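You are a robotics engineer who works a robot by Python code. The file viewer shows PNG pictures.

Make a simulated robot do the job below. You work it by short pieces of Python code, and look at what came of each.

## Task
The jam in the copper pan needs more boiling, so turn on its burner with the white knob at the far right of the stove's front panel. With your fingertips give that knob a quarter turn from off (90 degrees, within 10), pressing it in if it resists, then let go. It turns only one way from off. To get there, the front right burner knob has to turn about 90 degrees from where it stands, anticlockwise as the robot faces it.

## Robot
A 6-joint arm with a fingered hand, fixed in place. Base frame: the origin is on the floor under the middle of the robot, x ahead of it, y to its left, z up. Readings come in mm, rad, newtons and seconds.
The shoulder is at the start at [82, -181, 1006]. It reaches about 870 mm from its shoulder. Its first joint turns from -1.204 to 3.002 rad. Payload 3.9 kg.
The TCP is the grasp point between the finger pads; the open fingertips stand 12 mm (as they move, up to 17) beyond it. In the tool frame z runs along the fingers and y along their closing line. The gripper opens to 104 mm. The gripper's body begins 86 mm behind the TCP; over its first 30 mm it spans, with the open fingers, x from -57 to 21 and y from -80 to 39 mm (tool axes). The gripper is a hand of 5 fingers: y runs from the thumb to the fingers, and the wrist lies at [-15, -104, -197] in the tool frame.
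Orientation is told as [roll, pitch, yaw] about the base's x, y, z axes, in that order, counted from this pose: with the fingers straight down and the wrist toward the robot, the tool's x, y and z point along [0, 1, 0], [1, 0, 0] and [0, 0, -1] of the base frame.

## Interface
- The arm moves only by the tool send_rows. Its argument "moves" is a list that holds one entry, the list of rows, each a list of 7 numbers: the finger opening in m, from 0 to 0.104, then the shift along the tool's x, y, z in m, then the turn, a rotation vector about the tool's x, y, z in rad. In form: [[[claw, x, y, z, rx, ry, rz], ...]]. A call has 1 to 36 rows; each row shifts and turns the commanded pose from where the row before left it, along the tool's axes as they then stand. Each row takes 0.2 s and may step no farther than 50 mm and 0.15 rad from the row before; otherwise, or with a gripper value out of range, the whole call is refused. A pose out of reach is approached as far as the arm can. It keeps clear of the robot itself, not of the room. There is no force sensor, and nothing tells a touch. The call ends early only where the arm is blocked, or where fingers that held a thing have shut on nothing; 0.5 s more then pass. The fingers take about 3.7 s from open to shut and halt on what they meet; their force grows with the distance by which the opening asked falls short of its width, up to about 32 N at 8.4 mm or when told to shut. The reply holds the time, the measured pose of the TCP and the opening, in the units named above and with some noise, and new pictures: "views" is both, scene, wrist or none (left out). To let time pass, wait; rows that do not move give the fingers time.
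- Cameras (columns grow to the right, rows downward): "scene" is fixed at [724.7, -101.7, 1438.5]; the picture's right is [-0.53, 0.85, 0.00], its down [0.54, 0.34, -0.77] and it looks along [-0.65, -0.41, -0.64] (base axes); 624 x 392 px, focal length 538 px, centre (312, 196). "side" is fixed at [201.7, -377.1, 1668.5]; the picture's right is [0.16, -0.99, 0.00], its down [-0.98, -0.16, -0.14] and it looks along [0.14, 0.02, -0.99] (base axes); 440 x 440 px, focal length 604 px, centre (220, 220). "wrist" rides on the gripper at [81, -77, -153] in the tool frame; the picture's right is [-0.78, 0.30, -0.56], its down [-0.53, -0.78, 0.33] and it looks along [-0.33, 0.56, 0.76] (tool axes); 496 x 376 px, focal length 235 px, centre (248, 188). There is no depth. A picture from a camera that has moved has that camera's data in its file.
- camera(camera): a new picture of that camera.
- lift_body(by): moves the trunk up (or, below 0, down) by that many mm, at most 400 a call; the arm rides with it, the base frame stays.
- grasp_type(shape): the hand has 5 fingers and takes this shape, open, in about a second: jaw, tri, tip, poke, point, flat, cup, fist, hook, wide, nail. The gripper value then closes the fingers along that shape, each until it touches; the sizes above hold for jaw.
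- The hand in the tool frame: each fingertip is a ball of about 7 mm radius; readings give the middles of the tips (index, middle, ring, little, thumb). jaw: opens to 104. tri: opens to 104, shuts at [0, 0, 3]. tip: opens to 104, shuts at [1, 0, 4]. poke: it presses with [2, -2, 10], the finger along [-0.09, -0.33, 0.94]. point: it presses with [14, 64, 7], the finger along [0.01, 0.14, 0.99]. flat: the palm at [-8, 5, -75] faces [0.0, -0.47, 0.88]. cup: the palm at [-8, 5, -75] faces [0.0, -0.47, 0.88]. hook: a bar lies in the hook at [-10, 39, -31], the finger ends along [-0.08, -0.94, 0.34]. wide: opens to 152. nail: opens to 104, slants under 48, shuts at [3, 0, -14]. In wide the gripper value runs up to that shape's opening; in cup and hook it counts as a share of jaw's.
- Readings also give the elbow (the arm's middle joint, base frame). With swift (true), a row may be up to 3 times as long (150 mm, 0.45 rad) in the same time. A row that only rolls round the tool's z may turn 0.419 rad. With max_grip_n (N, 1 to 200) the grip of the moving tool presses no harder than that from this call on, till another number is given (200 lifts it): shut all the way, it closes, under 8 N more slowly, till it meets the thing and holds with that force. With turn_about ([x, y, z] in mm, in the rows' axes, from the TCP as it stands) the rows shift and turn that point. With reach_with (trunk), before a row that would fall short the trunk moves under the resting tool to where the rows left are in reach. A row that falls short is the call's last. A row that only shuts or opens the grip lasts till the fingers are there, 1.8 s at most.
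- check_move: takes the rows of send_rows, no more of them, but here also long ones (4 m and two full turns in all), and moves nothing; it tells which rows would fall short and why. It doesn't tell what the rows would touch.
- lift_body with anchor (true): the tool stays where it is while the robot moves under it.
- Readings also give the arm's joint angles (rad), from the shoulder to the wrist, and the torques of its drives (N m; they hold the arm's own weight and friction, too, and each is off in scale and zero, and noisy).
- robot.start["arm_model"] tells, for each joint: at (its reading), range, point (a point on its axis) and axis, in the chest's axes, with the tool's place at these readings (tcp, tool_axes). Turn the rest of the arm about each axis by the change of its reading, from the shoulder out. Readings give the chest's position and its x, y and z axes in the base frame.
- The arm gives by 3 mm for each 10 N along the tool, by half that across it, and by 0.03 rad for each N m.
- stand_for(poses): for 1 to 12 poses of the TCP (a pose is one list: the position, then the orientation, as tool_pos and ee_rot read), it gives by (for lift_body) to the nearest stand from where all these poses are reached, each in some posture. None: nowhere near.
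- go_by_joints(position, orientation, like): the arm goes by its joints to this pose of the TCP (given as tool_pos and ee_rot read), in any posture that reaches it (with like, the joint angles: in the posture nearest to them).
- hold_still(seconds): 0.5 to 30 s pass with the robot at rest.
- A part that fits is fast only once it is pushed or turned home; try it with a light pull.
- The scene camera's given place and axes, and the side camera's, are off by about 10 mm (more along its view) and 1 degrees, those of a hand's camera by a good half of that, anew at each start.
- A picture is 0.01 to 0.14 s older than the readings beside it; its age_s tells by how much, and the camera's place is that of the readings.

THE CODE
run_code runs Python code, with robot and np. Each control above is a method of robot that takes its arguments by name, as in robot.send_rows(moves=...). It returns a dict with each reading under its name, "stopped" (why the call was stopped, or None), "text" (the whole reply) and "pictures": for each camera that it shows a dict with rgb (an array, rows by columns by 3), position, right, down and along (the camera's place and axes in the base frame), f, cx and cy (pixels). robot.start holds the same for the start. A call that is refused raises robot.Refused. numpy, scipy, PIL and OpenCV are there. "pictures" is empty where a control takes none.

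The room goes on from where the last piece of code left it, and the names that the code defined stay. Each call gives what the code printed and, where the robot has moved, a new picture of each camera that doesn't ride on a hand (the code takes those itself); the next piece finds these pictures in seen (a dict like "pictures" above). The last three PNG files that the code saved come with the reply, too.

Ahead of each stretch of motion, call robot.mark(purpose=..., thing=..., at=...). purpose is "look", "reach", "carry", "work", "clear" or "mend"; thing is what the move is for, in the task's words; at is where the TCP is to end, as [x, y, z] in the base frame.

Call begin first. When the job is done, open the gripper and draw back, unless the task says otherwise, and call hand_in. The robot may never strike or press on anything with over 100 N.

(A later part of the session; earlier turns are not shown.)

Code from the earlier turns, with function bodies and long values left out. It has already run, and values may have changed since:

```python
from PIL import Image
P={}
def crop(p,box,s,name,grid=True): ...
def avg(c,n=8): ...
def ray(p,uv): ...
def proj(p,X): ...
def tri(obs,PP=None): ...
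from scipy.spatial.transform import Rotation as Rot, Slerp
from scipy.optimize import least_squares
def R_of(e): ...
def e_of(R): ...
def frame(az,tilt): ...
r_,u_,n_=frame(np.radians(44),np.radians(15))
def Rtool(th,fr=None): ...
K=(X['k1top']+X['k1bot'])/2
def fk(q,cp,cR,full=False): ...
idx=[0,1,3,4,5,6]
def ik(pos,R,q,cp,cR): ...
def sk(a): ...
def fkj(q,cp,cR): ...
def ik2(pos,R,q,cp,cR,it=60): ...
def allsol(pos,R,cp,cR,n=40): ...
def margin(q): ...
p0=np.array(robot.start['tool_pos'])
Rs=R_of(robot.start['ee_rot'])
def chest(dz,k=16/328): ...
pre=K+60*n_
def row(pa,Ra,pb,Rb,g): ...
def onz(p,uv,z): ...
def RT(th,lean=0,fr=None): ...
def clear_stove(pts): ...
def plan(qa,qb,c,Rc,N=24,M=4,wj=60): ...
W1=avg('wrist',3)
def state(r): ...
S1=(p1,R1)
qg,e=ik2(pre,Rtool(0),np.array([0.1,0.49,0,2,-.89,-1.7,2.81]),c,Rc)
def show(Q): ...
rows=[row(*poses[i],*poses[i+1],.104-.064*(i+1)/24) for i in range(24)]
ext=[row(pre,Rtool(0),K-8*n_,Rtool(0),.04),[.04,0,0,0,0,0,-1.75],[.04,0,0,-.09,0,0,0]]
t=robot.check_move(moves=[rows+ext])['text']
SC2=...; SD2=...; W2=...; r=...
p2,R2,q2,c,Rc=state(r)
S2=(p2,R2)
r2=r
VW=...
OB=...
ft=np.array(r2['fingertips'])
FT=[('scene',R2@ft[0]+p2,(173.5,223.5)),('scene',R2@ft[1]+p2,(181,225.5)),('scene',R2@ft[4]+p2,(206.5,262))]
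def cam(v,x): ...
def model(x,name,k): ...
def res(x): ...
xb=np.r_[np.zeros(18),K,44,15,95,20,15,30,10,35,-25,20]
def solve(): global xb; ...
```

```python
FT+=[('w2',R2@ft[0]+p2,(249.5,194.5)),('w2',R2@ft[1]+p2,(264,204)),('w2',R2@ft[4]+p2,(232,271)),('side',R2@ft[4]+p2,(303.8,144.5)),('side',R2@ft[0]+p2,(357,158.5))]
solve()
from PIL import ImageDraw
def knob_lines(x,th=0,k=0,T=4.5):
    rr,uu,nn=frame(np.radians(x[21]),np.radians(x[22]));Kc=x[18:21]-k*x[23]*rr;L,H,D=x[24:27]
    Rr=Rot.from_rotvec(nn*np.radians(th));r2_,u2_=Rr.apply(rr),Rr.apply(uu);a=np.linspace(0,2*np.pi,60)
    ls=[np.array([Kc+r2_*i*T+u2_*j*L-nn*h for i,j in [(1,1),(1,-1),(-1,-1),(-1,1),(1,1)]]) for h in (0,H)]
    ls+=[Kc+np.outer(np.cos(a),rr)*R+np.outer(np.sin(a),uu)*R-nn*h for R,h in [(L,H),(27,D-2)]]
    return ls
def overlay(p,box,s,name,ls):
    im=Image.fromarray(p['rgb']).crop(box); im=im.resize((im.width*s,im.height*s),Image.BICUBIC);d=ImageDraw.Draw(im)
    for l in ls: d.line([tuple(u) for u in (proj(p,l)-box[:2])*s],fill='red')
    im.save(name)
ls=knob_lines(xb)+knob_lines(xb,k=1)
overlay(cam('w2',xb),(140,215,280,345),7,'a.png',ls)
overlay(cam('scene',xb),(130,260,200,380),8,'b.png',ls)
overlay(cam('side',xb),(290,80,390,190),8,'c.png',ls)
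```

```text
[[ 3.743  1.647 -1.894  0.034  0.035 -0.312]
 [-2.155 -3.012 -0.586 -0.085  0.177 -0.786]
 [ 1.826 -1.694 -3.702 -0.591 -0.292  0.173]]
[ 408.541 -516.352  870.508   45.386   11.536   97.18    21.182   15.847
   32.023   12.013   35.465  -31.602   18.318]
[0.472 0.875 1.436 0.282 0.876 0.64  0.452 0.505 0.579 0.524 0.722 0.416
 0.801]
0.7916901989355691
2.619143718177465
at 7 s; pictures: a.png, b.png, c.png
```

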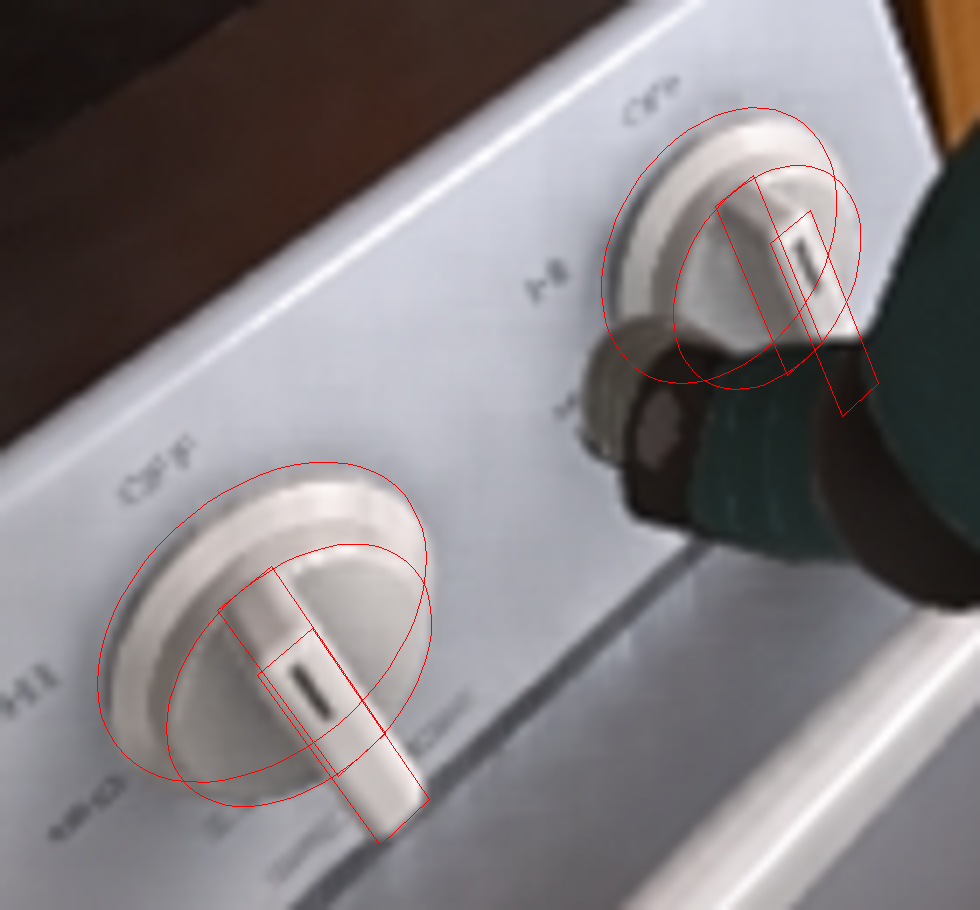

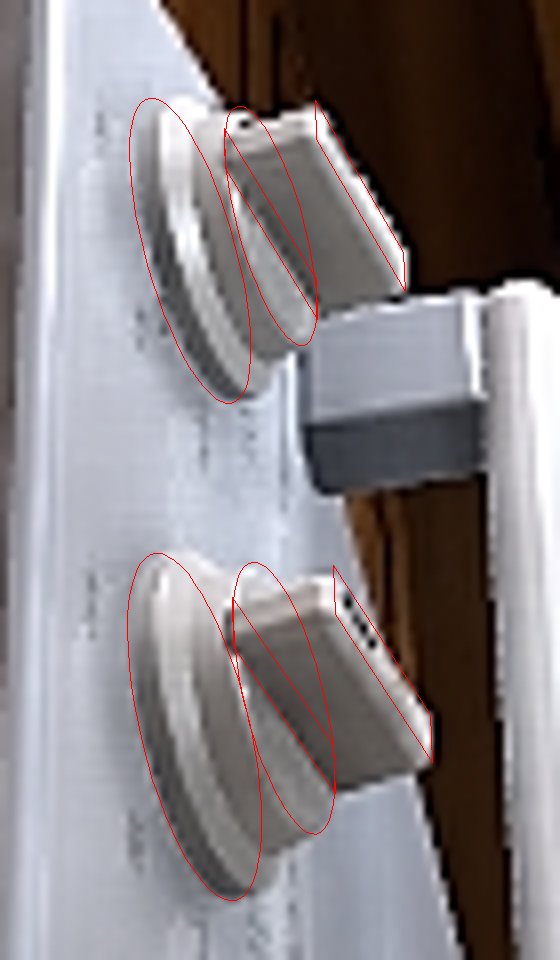

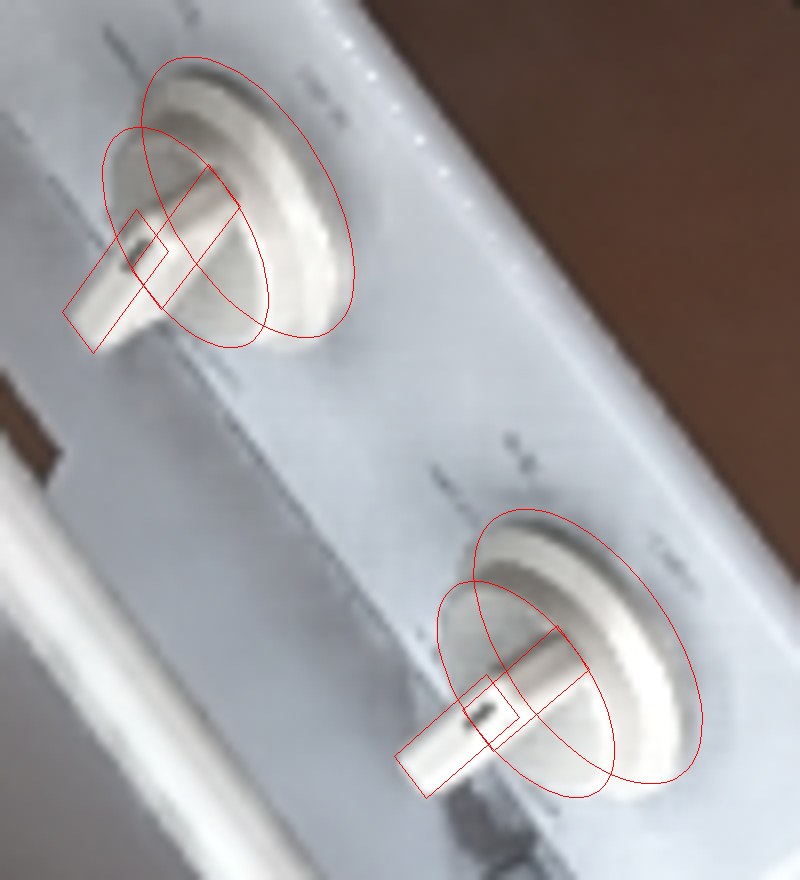

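```python
K=xb[18:21].copy();r_,u_,n_=frame(np.radians(45.3),np.radians(12));h_=np.r_[n_[:2]/np.linalg.norm(n_[:2]),0]
pre=K+60*n_
qg,e=ik2(pre,Rtool(0),qg,c,Rc);print(qg,e)
for s in np.linspace(0,1,11):
    p,R,J,pts=fkj(q2*(1-s)+qg*s,c,Rc);T=ft[[0,1,4]]@R.T+p-K;print((T@np.stack([r_,u_,n_],1)).round().tolist())
print(ik2(K-12*n_,Rtool(0),qg,c,Rc))
robot.mark(purpose='reach',thing='white knob at the far right (front right burner knob)',at=[float(x) for x in pre])
r=robot.go_by_joints(position=[float(x) for x in pre],orientation=[float(x) for x in e_of(Rtool(0))],like=[float(x) for x in qg]);print(r['text'],r['stopped'])
r3=r;p3,R3,q3,c,Rc=state(r)
W3=avg('wrist',4);SC3=avg('scene',3);SD3=avg('side',3)
crop(W3,(130,120,320,300),5,'a.png');crop(SC3,(130,230,290,380),6,'b.png');crop(SD3,(260,120,400,240),7,'c.png')
```

```text
[-0.076  0.286  0.     1.955 -1.116 -1.574  2.833] 0.0017425616554577977
[[-1.0, 108.0, 43.0], [6.0, 94.0, 47.0], [-53.0, 81.0, 71.0]]
[[11.0, 110.0, 33.0], [17.0, 95.0, 36.0], [-44.0, 87.0, 59.0]]
[[24.0, 110.0, 26.0], [29.0, 94.0, 29.0], [-33.0, 90.0, 49.0]]
[[38.0, 106.0, 22.0], [41.0, 90.0, 23.0], [-22.0, 89.0, 42.0]]
[[50.0, 99.0, 20.0], [52.0, 82.0, 21.0], [-11.0, 84.0, 37.0]]
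[[59.0, 88.0, 21.0], [60.0, 71.0, 21.0], [-3.0, 76.0, 35.0]]
[[64.0, 74.0, 24.0], [65.0, 58.0, 24.0], [1.0, 64.0, 35.0]]
[[65.0, 58.0, 30.0], [66.0, 42.0, 29.0], [1.0, 49.0, 37.0]]
[[60.0, 41.0, 37.0], [60.0, 25.0, 36.0], [-4.0, 33.0, 42.0]]
[[49.0, 24.0, 46.0], [49.0, 7.0, 45.0], [-15.0, 17.0, 49.0]]
[[32.0, 8.0, 56.0], [32.0, -9.0, 55.0], [-33.0, 0.0, 57.0]]
(array([ 0.058,  0.391,  0.   ,  1.729, -1.005, -1.513,  2.912]), np.float64(0.00039293654359126215))
t: 14.6
tool_pos: [365.9, -476.4, 883.6]
ee_rot: [1.364, 0.001, -2.352]
opening: 50.7
shape: tri
fingertips: [[7.5, 31.8, 3.9], [-9.0, 32.1, 4.8], [-24.8, -6.4, -55.2], [-36.2, -8.1, -61.6], [0.2, -32.6, 3.0]]
joint angles: [-0.101, 0.665, 0.0, 2.314, 2.311, 1.937, -0.461]
joint torques: [4.78, 9.15, 0.02, 5.59, -0.84, -0.34, -0.07]
elbow: [15.2, -386.1, 880.3]
trunk travel left (down, up): [-250.0, 208.0]
chest position: [0.1, -2.9, 1145.5]
chest axes: [[0.9935, 0.0004, -0.1139], [0.0, 1.0, 0.0031], [0.1139, -0.0031, 0.9935]] None
at 15 s; pictures: scene, side, a.png, b.png, c.png
```

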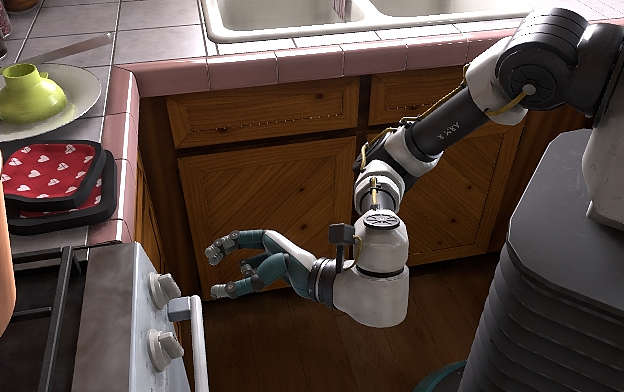

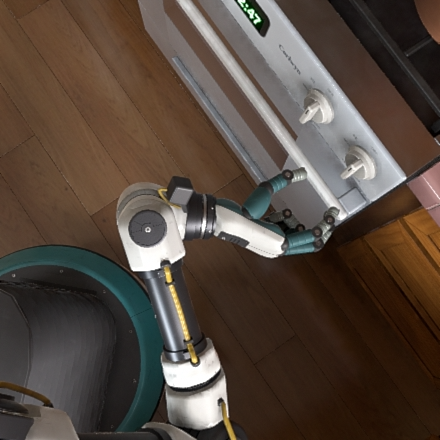

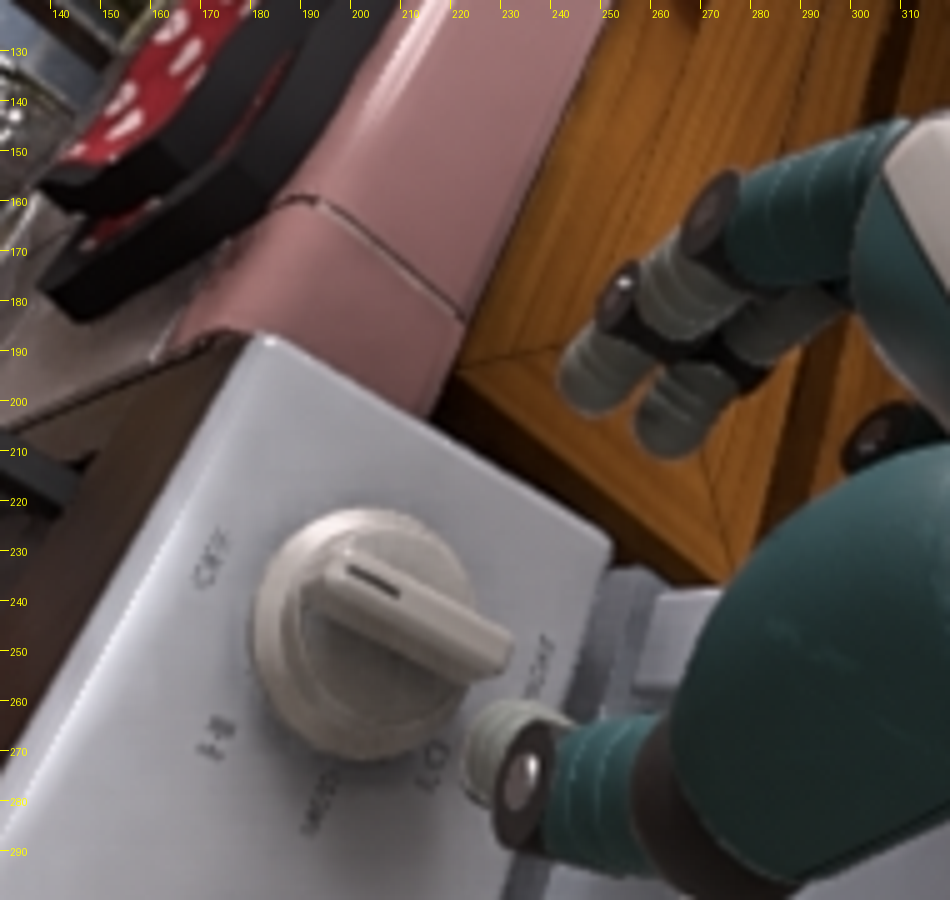

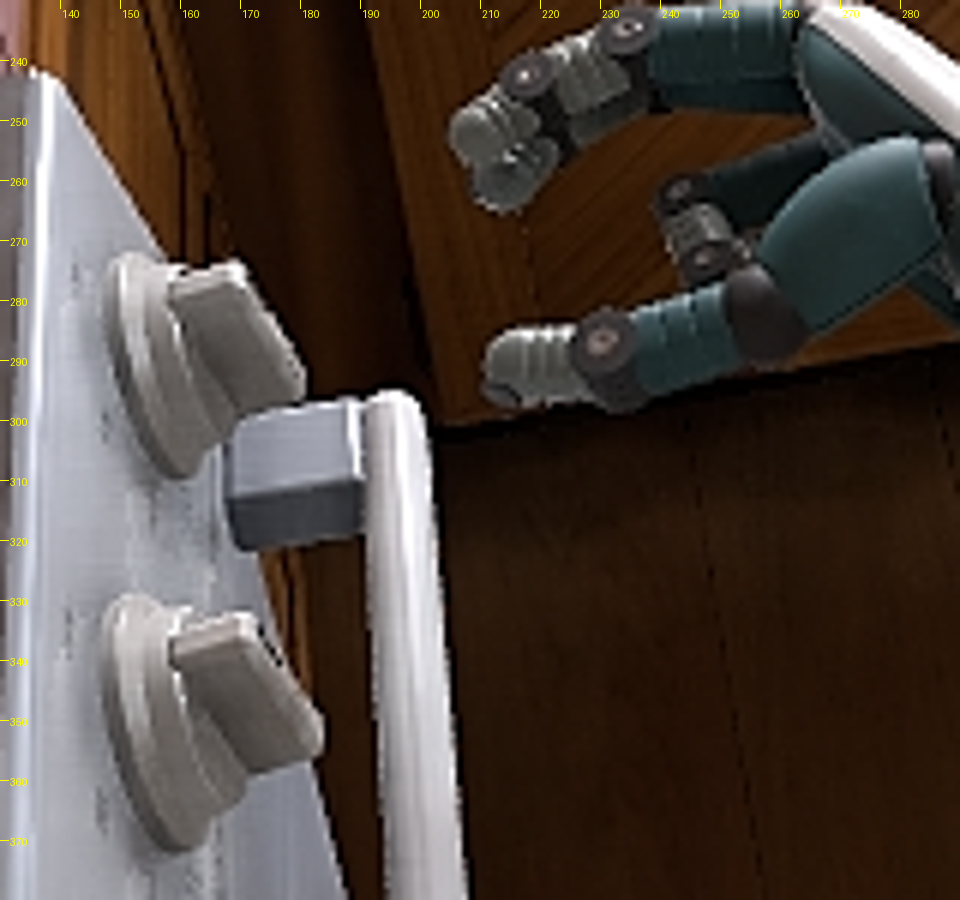

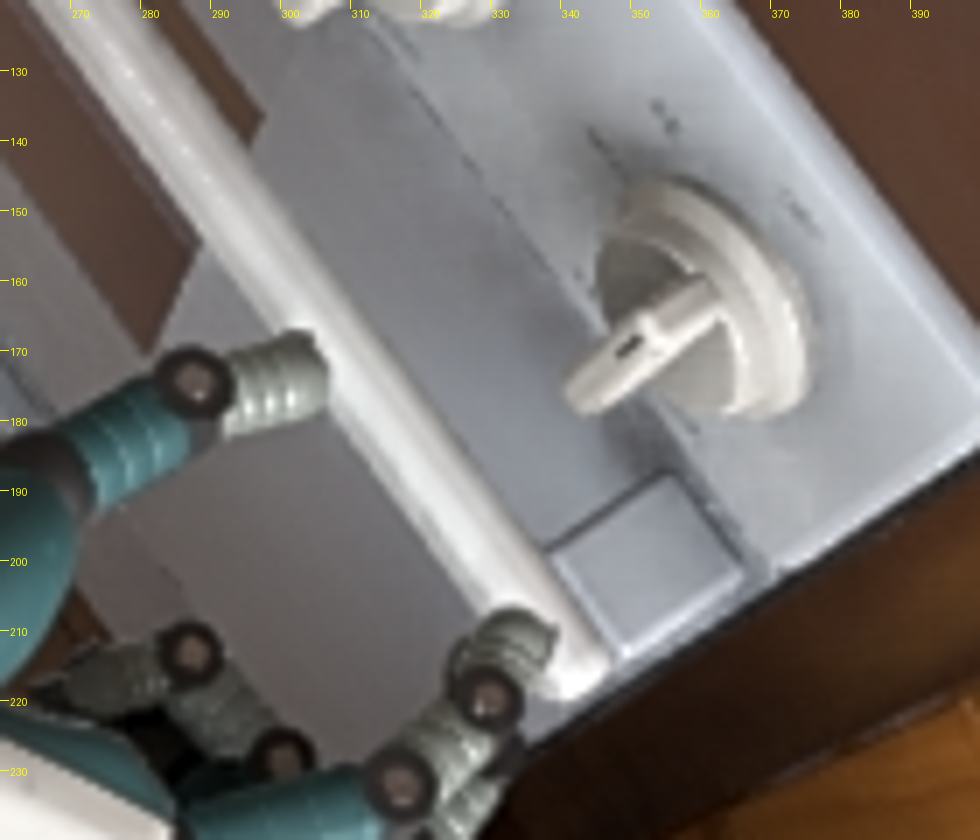

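```python
VW['w3']=(W3,'wrist',None)
for k,uv in {'mark':(204.8,236.2),'top':(197,233.4),'bot':(231.4,251.4),'off':(172.2,232),'hi':(173.4,267.6)}.items(): OB[(k,0)]['w3']=uv
FT+=[('scene',R3@ft[0]+p3,(210,252.2)),('scene',R3@ft[1]+p3,(213.8,260.3)),('scene',R3@ft[4]+p3,(216.7,291.3)),('side',R3@ft[4]+p3,(301.4,173.6)),('side',R3@ft[0]+p3,(333.6,212.1))]
solve()
B=np.stack([r_,u_,n_],1);print('shift',(xb[18:21]-K)@B,'tcp',(p3-xb[18:21])@B)
q=q3
for d,th in [(60,0),(30,0),(0,0),(-12,0),(-12,30),(-12,60),(-12,90),(-12,100),(-12,110),(40,100),(80,100),(100,100)]:
    q,e=ik2(K+d*n_,RT(th),q,c,Rc);J=fkj(q,c,Rc)[2]
    print(d,th,q[idx].round(2),'e%.0f m%.2f sv%.0f'%(e,margin(q),np.linalg.svd(J)[1][-1]),((fkj(q,c,Rc)[3][[2,4]]-K)@B).round().tolist())
ext=[row(pre,Rtool(0),K-12*n_,Rtool(0),.04),[.04,0,0,0,0,0,-1.8],[.04,0,0,-.1,0,0,0]]
print(robot.check_move(moves=[ext])['text'])
overlay(cam('w3',xb),(150,190,270,300),8,'a.png',knob_lines(xb))
d=np.abs(SC3['rgb'].astype(int)-P['scene']['rgb']).clip(0,85)*3;Image.fromarray(d.astype(np.uint8)).save('b.png')
im=Image.fromarray(W3['rgb']); im.resize((im.width*2,im.height*2),Image.LANCZOS).save('w.png')
```

```text
[[ 3.099  3.481  1.528  0.273  0.004 -0.577]
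 [-1.323 -3.404  0.346 -0.152  0.124 -0.934]
 [ 1.95  -1.61  -3.396 -0.572 -0.306  0.083]]
[ 408.023 -515.776  871.707   45.567   11.763   96.761   20.881   15.92
   31.884   11.968   35.57   -31.527   18.391]
[0.316 0.592 0.745 0.251 0.806 0.408 0.338 0.484 0.511 0.405 0.602 0.347
 0.684]
0.7996837742644507
2.8110577181188647
shift [-0.045  1.012  1.006] tcp [ 1.64  -0.351 58.851]
60 0 [-0.1   0.67  2.3   2.33  1.93 -0.45] e0 m0.08 sv54 [[186.0, -65.0, 367.0], [-104.0, -15.0, 257.0]]
30 0 [-0.05  0.7   2.2   2.39  1.88 -0.41] e0 m0.12 sv59 [[181.0, -57.0, 352.0], [-104.0, -15.0, 227.0]]
0 0 [ 0.01  0.72  2.09  2.42  1.82 -0.38] e0 m0.19 sv66 [[173.0, -51.0, 340.0], [-104.0, -15.0, 197.0]]
-12 0 [ 0.03  0.72  2.05  2.43  1.79 -0.38] e0 m0.21 sv68 [[169.0, -50.0, 336.0], [-104.0, -15.0, 185.0]]
-12 30 [-0.07  0.64  2.02  2.08  1.58 -0.73] e0 m0.43 sv75 [[175.0, -73.0, 367.0], [-83.0, -65.0, 185.0]]
-12 60 [-0.2   0.67  1.99  1.86  1.37 -0.98] e0 m0.52 sv72 [[204.0, -65.0, 385.0], [-39.0, -98.0, 185.0]]
-12 90 [-0.35  0.83  2.    1.76  1.22 -1.21] e0 m0.51 sv63 [[247.0, -22.0, 384.0], [15.0, -104.0, 185.0]]
-12 100 [-0.42  0.91  2.01  1.76  1.19 -1.29] e0 m0.50 sv59 [[261.0, 3.0, 379.0], [33.0, -100.0, 185.0]]
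-12 110 [-0.49  1.01  2.02  1.78  1.18 -1.37] e0 m0.49 sv54 [[273.0, 34.0, 370.0], [50.0, -93.0, 185.0]]
40 100 [-0.56  0.94  2.18  1.75  1.32 -1.35] e0 m0.34 sv52 [[281.0, 19.0, 394.0], [33.0, -100.0, 237.0]]
80 100 [-0.66  0.92  2.29  1.7   1.38 -1.4 ] e0 m0.22 sv47 [[292.0, 22.0, 412.0], [33.0, -100.0, 277.0]]
100 100 [-0.7   0.89  2.35  1.66  1.39 -1.42] e0 m0.17 sv45 [[297.0, 20.0, 424.0], [33.0, -100.0, 297.0]]
every row is in reach
fingertips at the last pose, as now bent (base frame): [[365.0, -452.0, 917.0], [354.0, -464.0, 920.0], [291.0, -436.0, 899.0], [279.0, -440.0, 902.0], [339.0, -459.0, 857.0]]
at 15 s; pictures: scene, side, a.png, b.png, w.png
```

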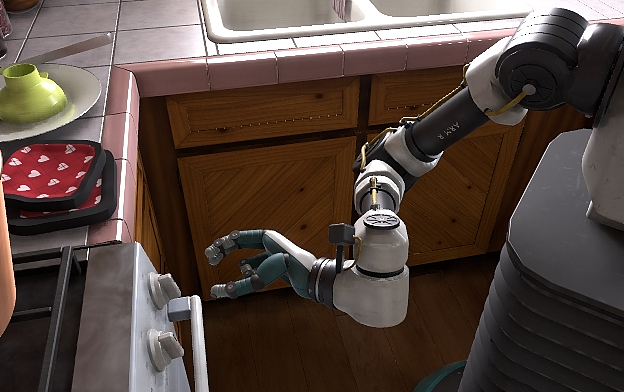

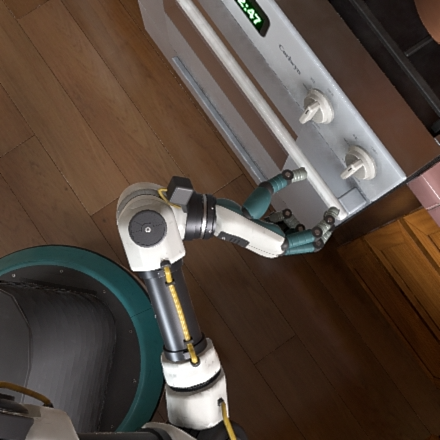

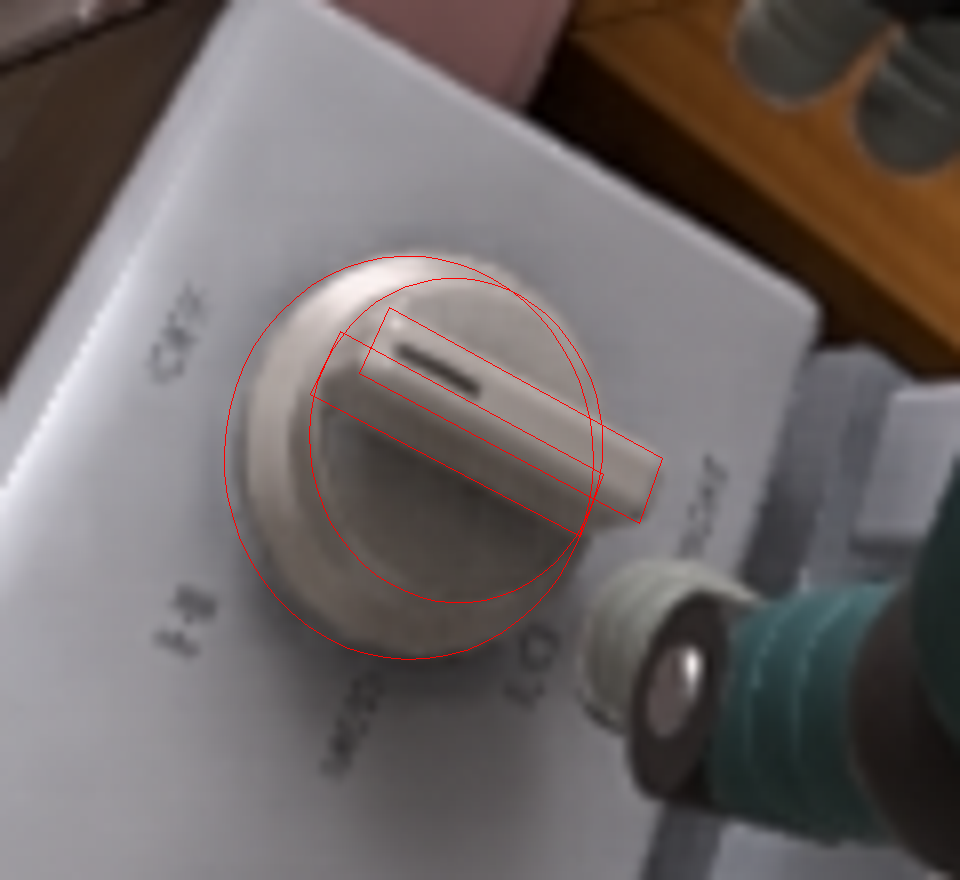

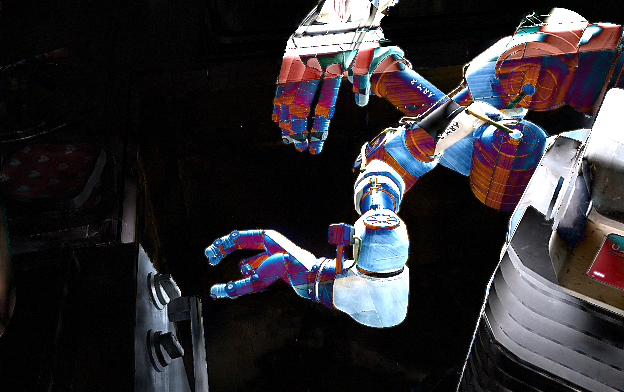

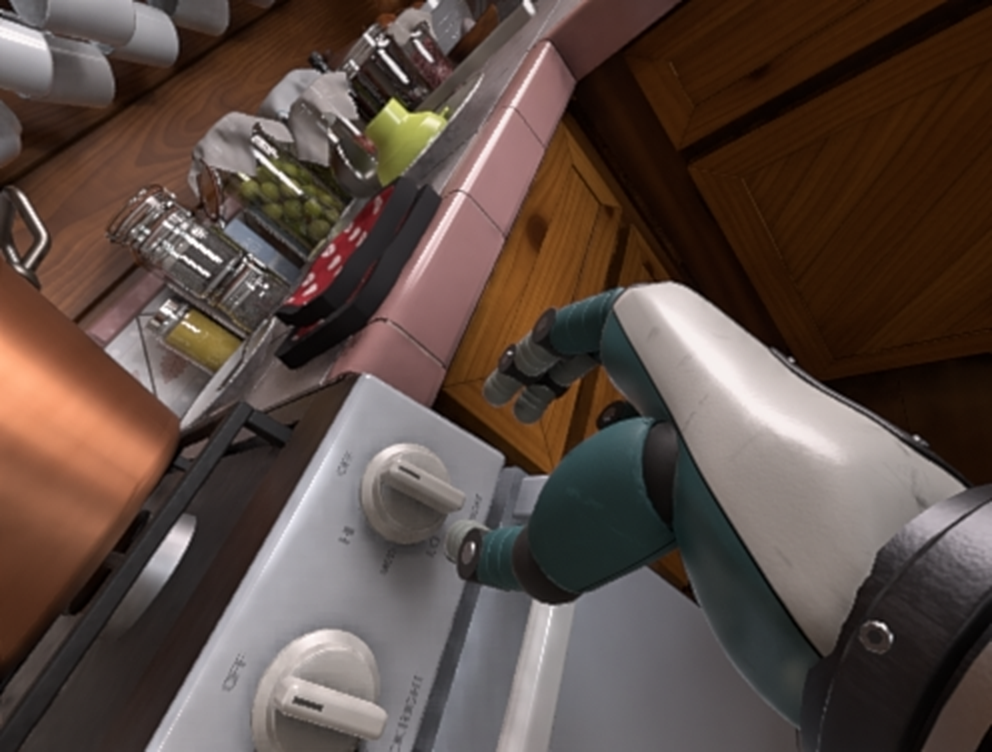

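```python
K=xb[18:21].copy();r_,u_,n_=frame(np.radians(45.4),np.radians(12));B=np.stack([r_,u_,n_],1)
def rep(r):
    p,R,q,_,_=state(r)
    th=np.degrees(np.arctan2(-R[:,0]@r_,R[:,0]@u_))
    print('t',r['t'],'tcp(r,u,n)',((p-K)@B).round(1),'roll %.1f'%th,'z',(R[:,2]@B).round(3),'open',r['opening'],'stopped',r['stopped'])
    print(' tips',((np.array(r['fingertips'])[[0,1,4]]@R.T+p-K)@B).round(1).tolist(),np.array(r['fingertips'])[[0,1,4]].tolist())
    print(' q',r['joint angles'],'tau',r['joint torques'])
pc=(p3+pre)/2
G=K-3*n_
Rc0=Rtool(0)
d=Rc0.T@(G-pc)/1000
rows=[[g]+[float(v) for v in d*f]+[0,0,0] for g,f in [(.045,.2),(.039,.27),(.033,.25),(.028,.18),(.024,.1)]]
robot.mark(purpose='reach',thing='white knob at the far right (front right burner knob)',at=[float(x) for x in G])
r=robot.send_rows(moves=[rows+[[0,0,0,0,0,0,0]]]);rep(r);r4=r;print(r['text'])
W4=avg('wrist',3);SC4=avg('scene',3);SD4=avg('side',3)
crop(W4,(170,160,320,300),6,'a.png');crop(SC4,(130,240,230,330),9,'b.png');crop(SD4,(300,125,400,215),9,'c.png')
```

```text
t 17.7 tcp(r,u,n) [ 1.9 -1.2 -3.6] roll -0.2 z [ 0.004 -0.002 -1.   ] open 5.9 stopped None
 tips [[8.9, 10.9, -6.2], [10.3, -9.2, -5.9], [-8.8, 0.1, -5.7]] [[12.1, 7.0, 2.6], [-8.0, 8.4, 2.4], [1.3, -10.7, 2.1]]
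 q [0.012, 0.719, 0.0, 2.103, 2.423, 1.834, -0.393] tau [7.5, 11.43, 0.16, 7.41, -1.31, -1.39, -0.02]
t: 17.7
tool_pos: [409.0, -519.4, 869.8]
ee_rot: [1.359, 0.002, -2.354]
opening: 5.9
shape: tri
fingertips: [[12.1, 7.0, 2.6], [-8.0, 8.4, 2.4], [-23.5, -7.0, -62.5], [-36.6, -8.8, -67.8], [1.3, -10.7, 2.1]]
joint angles: [0.012, 0.719, 0.0, 2.103, 2.423, 1.834, -0.393]
joint torques: [7.5, 11.43, 0.16, 7.41, -1.31, -1.39, -0.02]
elbow: [45.4, -398.0, 888.3]
joints allow a turn about the tool's z of: [0.349, -2.269]
trunk travel left (down, up): [-250.0, 208.0]
chest position: [0.9, -5.2, 1144.2]
chest axes: [[0.9935, 0.0004, -0.1138], [0.0001, 1.0, 0.004], [0.1138, -0.004, 0.9935]]
at 18 s; pictures: scene, side, a.png, b.png, c.png
```

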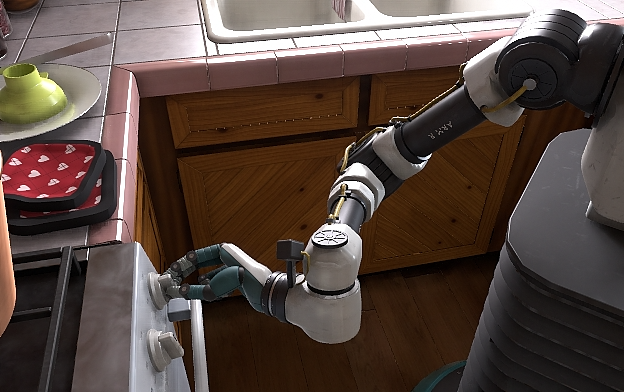

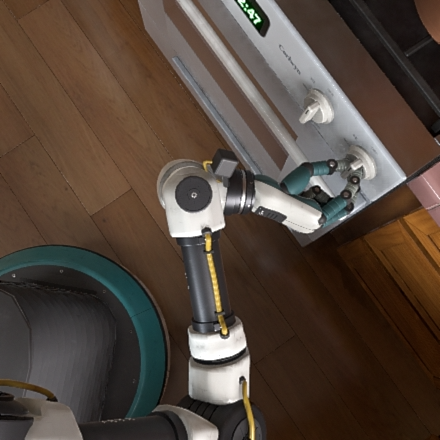

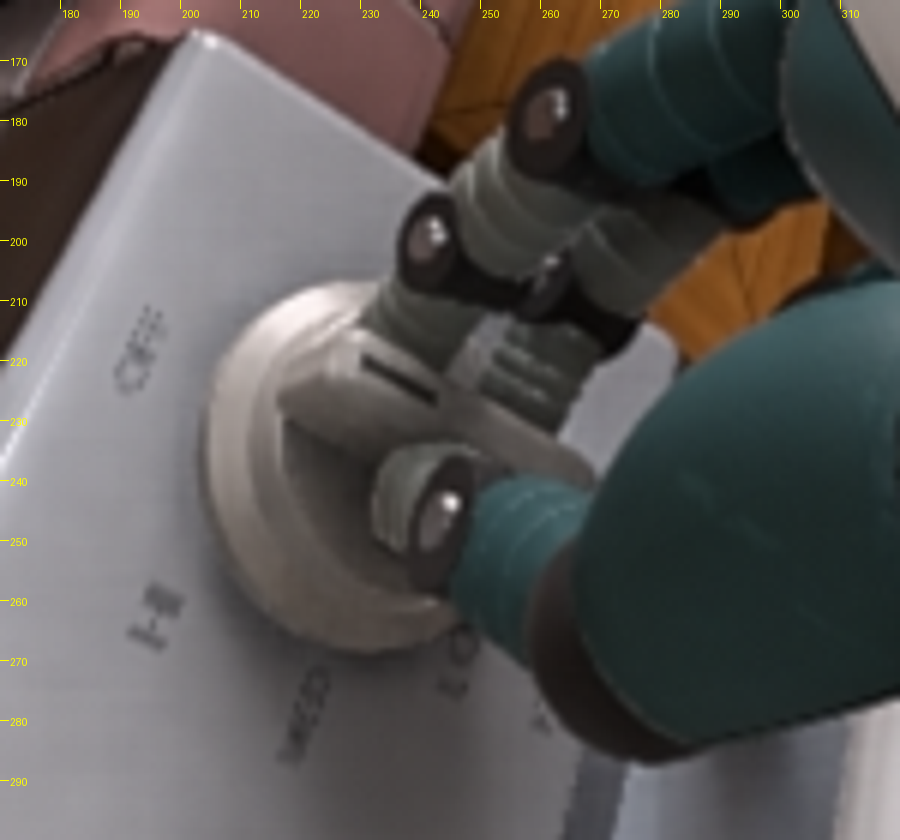

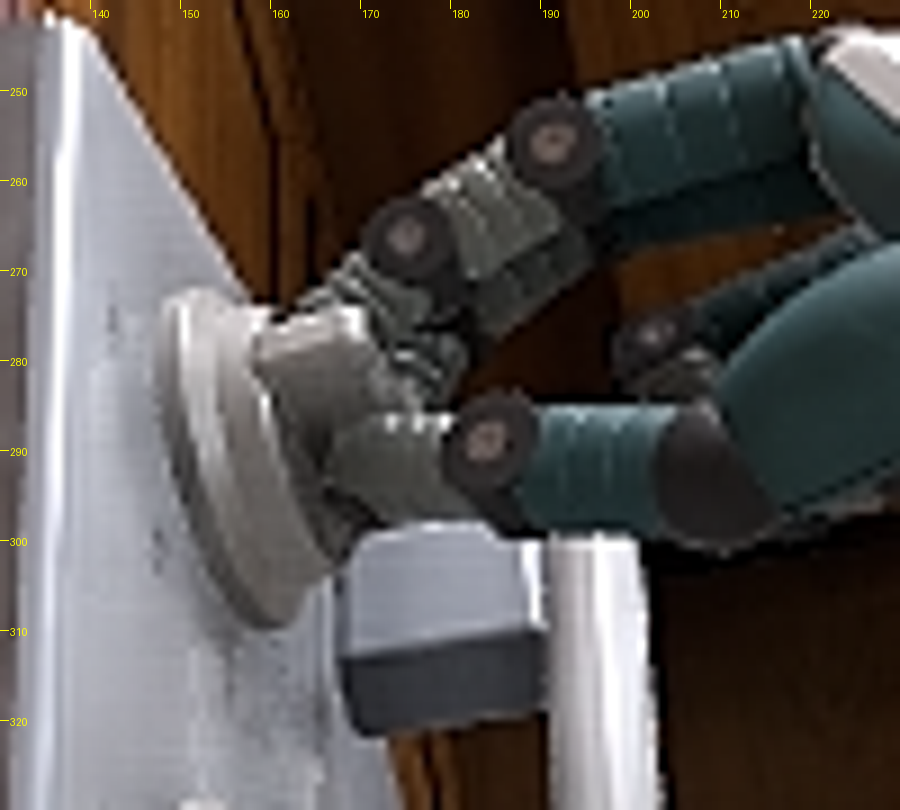

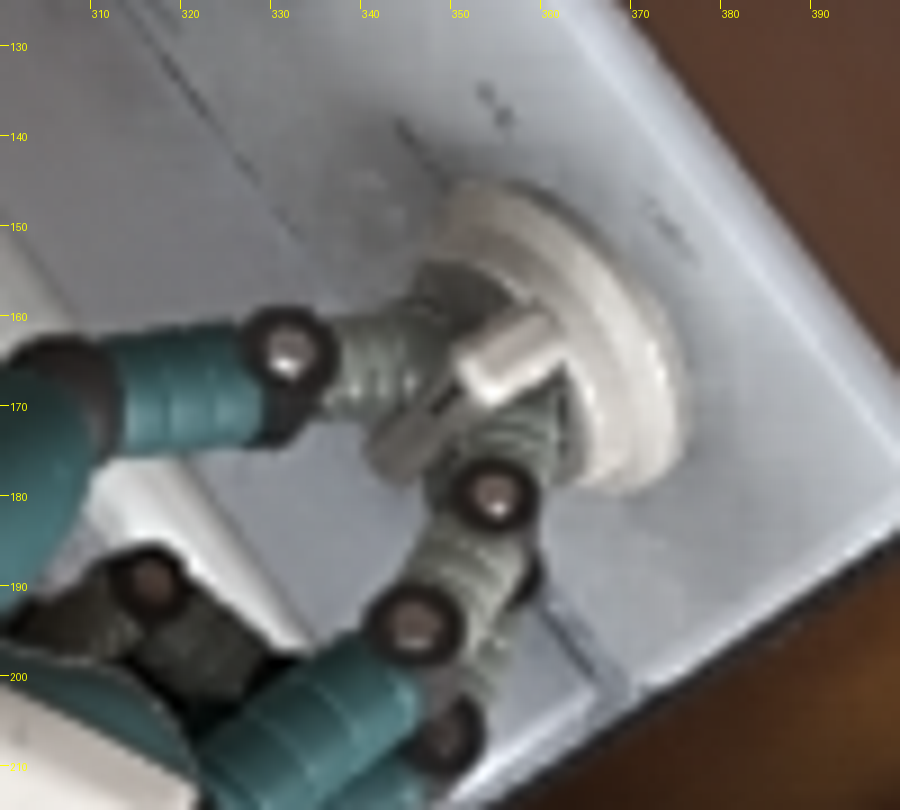

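```python
robot.mark(purpose='work',thing='white knob at the far right (front right burner knob)',at=[float(x) for x in K-9*n_])
TAb=[0.8,-1.4,0]
rows=[[0,0,0,.003,0,0,0],[0,0,0,.003,0,0,0],[0,0,0,0,0,0,-float(np.radians(4))],[0,0,0,0,0,0,-float(np.radians(6))]]
r=robot.send_rows(moves=[rows],turn_about=TAb);rep(r);r5=r
W5=avg('wrist',3);SC5=avg('scene',3);SD5=avg('side',3)
crop(W5,(170,160,320,300),6,'a.png');crop(SC5,(130,240,230,330),9,'b.png');crop(SD5,(300,125,400,215),9,'c.png')
```

```text
t 19.1 tcp(r,u,n) [ 1.   0.1 -3.6] roll 9.6 z [ 0.011  0.002 -1.   ] open 6.0 stopped None
 tips [[7.4, 11.4, -6.7], [10.7, -6.3, -5.9], [-9.7, -0.4, -5.8]] [[10.0, 8.1, 3.2], [-8.0, 8.4, 2.4], [1.3, -10.7, 2.1]]
 q [-0.012, 0.67, 0.0, 2.082, 2.278, 1.758, -0.529] tau [7.9, 11.05, 0.0, 4.91, -0.65, -2.18, -0.3]
at 19 s; pictures: scene, side, a.png, b.png, c.png
```

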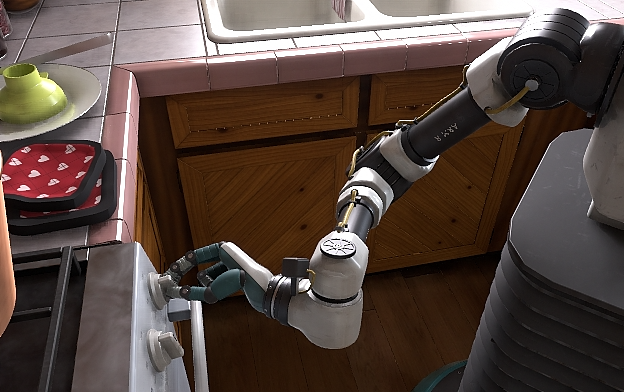

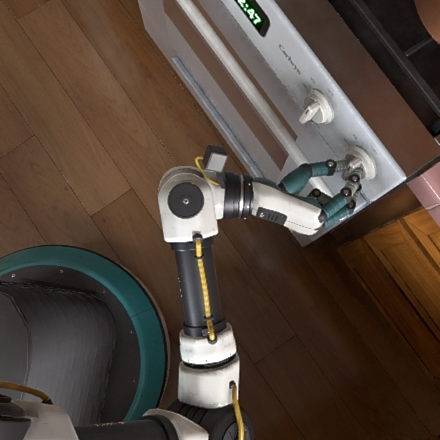

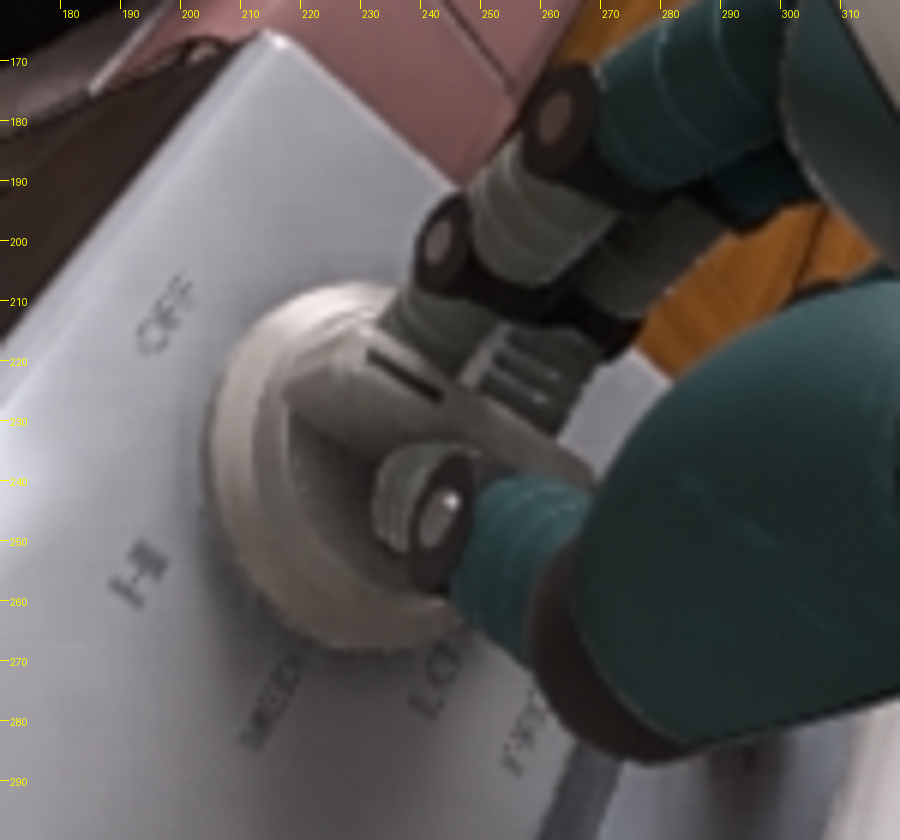

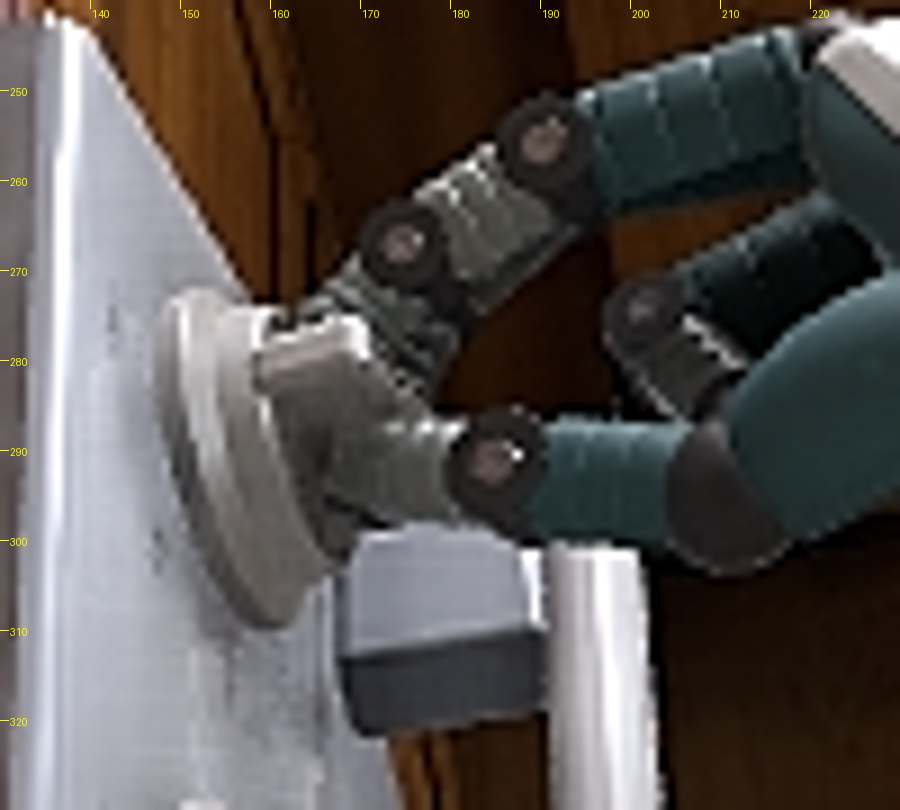

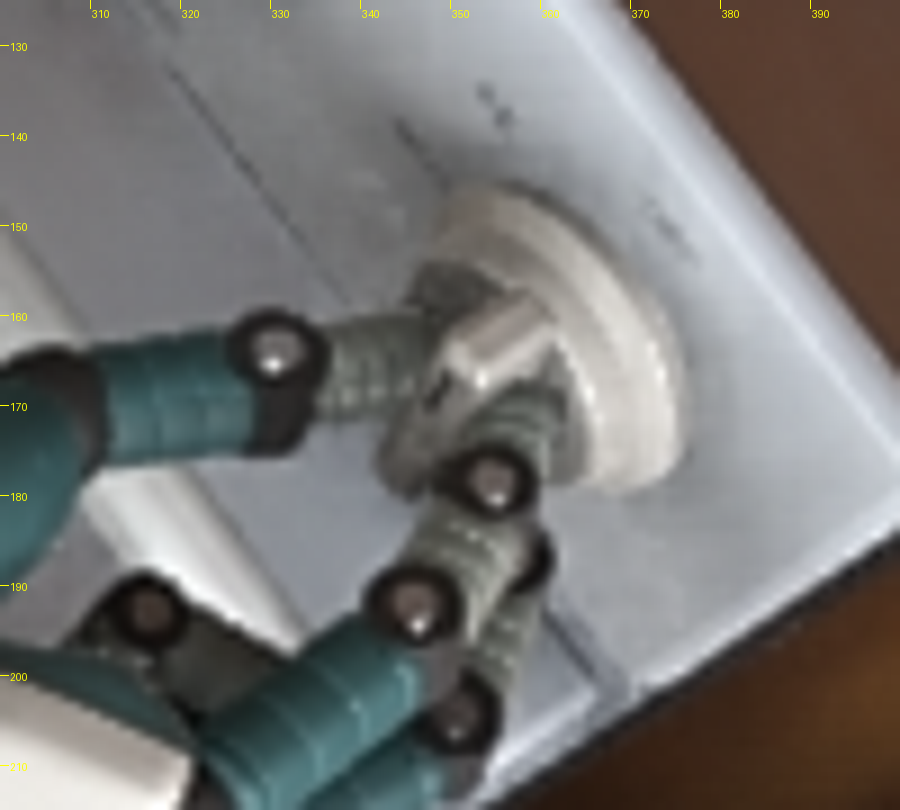

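```python
from scipy.ndimage import map_coordinates,label
def rect(p,kind,depth=0,half=45,s=10):
    VW['tmp']=(p,kind,None);cm=cam('tmp',xb)
    g=(np.arange(2*half*s)+.5)/s-half;A,Bv=np.meshgrid(g,-g)
    uv=proj(cm,K+A[...,None]*r_+Bv[...,None]*u_-depth*n_)
    im=np.stack([map_coordinates(p['rgb'][...,k].astype(float),[uv[...,1]-.5,uv[...,0]-.5],order=3) for k in range(3)],-1)
    return im.clip(0,255),A,Bv
def markang(p,guess):
    im,A,Bv=rect(p,'wrist');g=im.mean(-1)
    d=np.array([-np.sin(np.radians(guess)),np.cos(np.radians(guess))]);e=np.array([d[1],-d[0]]);pts=[]
    for t in np.arange(8.5,15.6,.25):
        w=np.arange(-3,3.01,.05);xy=t*d+w[:,None]*e
        v=map_coordinates(g,[(45-xy[:,1])*10-.5,(xy[:,0]+45)*10-.5],order=1)
        pts.append(xy[np.argmin(v)])
    pts=np.array(pts);m=pts.mean(0);dv=np.linalg.svd(pts-m)[2][0];dv*=np.sign(dv@d)
    return 'line %.1f pos %.1f'%(np.degrees(np.arctan2(-dv[0],dv[1])),np.degrees(np.arctan2(-m[0],m[1])))
for p,g in ((W3,0),(W4,2),(W5,8)): print(markang(p,g))
Image.fromarray(np.hstack([rect(p,'wrist',half=30,s=8)[0] for p in (W3,W4,W5)]).astype(np.uint8)).save('a.png')
p5,R5,q5,c,Rc=state(r5);J=fkj(q5,c,Rc)[2];J=np.vstack([J[:3]/1000,J[3:]/200])
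dt=(np.array(r5['joint torques'])-np.array(r4['joint torques']))[idx];print(dt, J[:3].T@(-n_*20))
```

```text
line 1.0 pos -2.7
line 1.8 pos 1.9
line 8.0 pos 4.7
[ 0.4  -0.38 -2.5   0.66 -0.79 -0.28] [ 2.188  2.207 -3.149  0.229 -1.722 -0.185]
at 19 s; pictures: a.png
```

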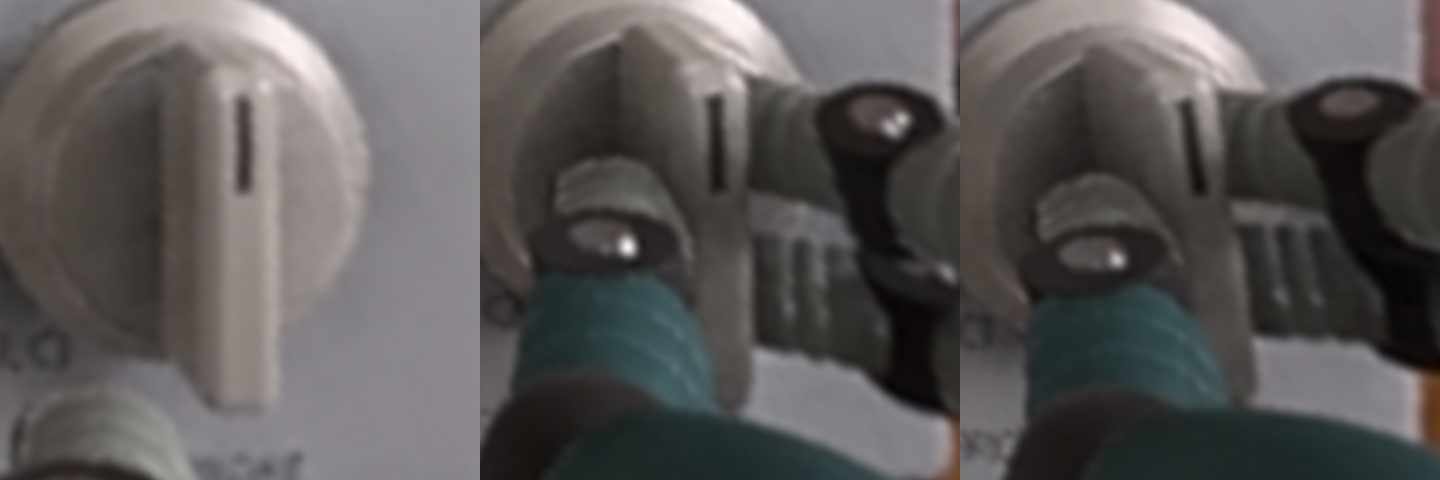

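```python
def turn(degs,dz=0):
    return robot.send_rows(moves=[[[0,0,0,dz/len(degs),0,0,-float(np.radians(a))] for a in degs]],turn_about=TAb)
r=turn([5,5]);rep(r);r6=r
W6=avg('wrist',3);SC6=avg('scene',2)
for g in (8,17): print(markang(W6,g))
Image.fromarray(np.hstack([rect(p,'wrist',half=30,s=8)[0] for p in (W4,W5,W6)]).astype(np.uint8)).save('a.png');crop(SC6,(130,240,230,330),9,'b.png')
```

```text
t 20.0 tcp(r,u,n) [ 1.3  0.6 -3.6] roll 19.9 z [ 0.008 -0.    -1.   ] open 5.9 stopped None
 tips [[5.7, 12.3, -6.8], [12.0, -4.1, -5.9], [-9.2, -1.9, -5.8]] [[9.5, 8.1, 3.2], [-8.0, 8.4, 2.4], [1.3, -10.7, 2.1]]
 q [-0.051, 0.648, 0.0, 2.073, 2.164, 1.681, -0.648] tau [7.55, 12.17, 0.01, 5.43, -0.94, -2.25, -0.18]
line 19.7 pos 14.5
line 19.8 pos 14.5
at 20 s; pictures: scene, side, a.png, b.png
```

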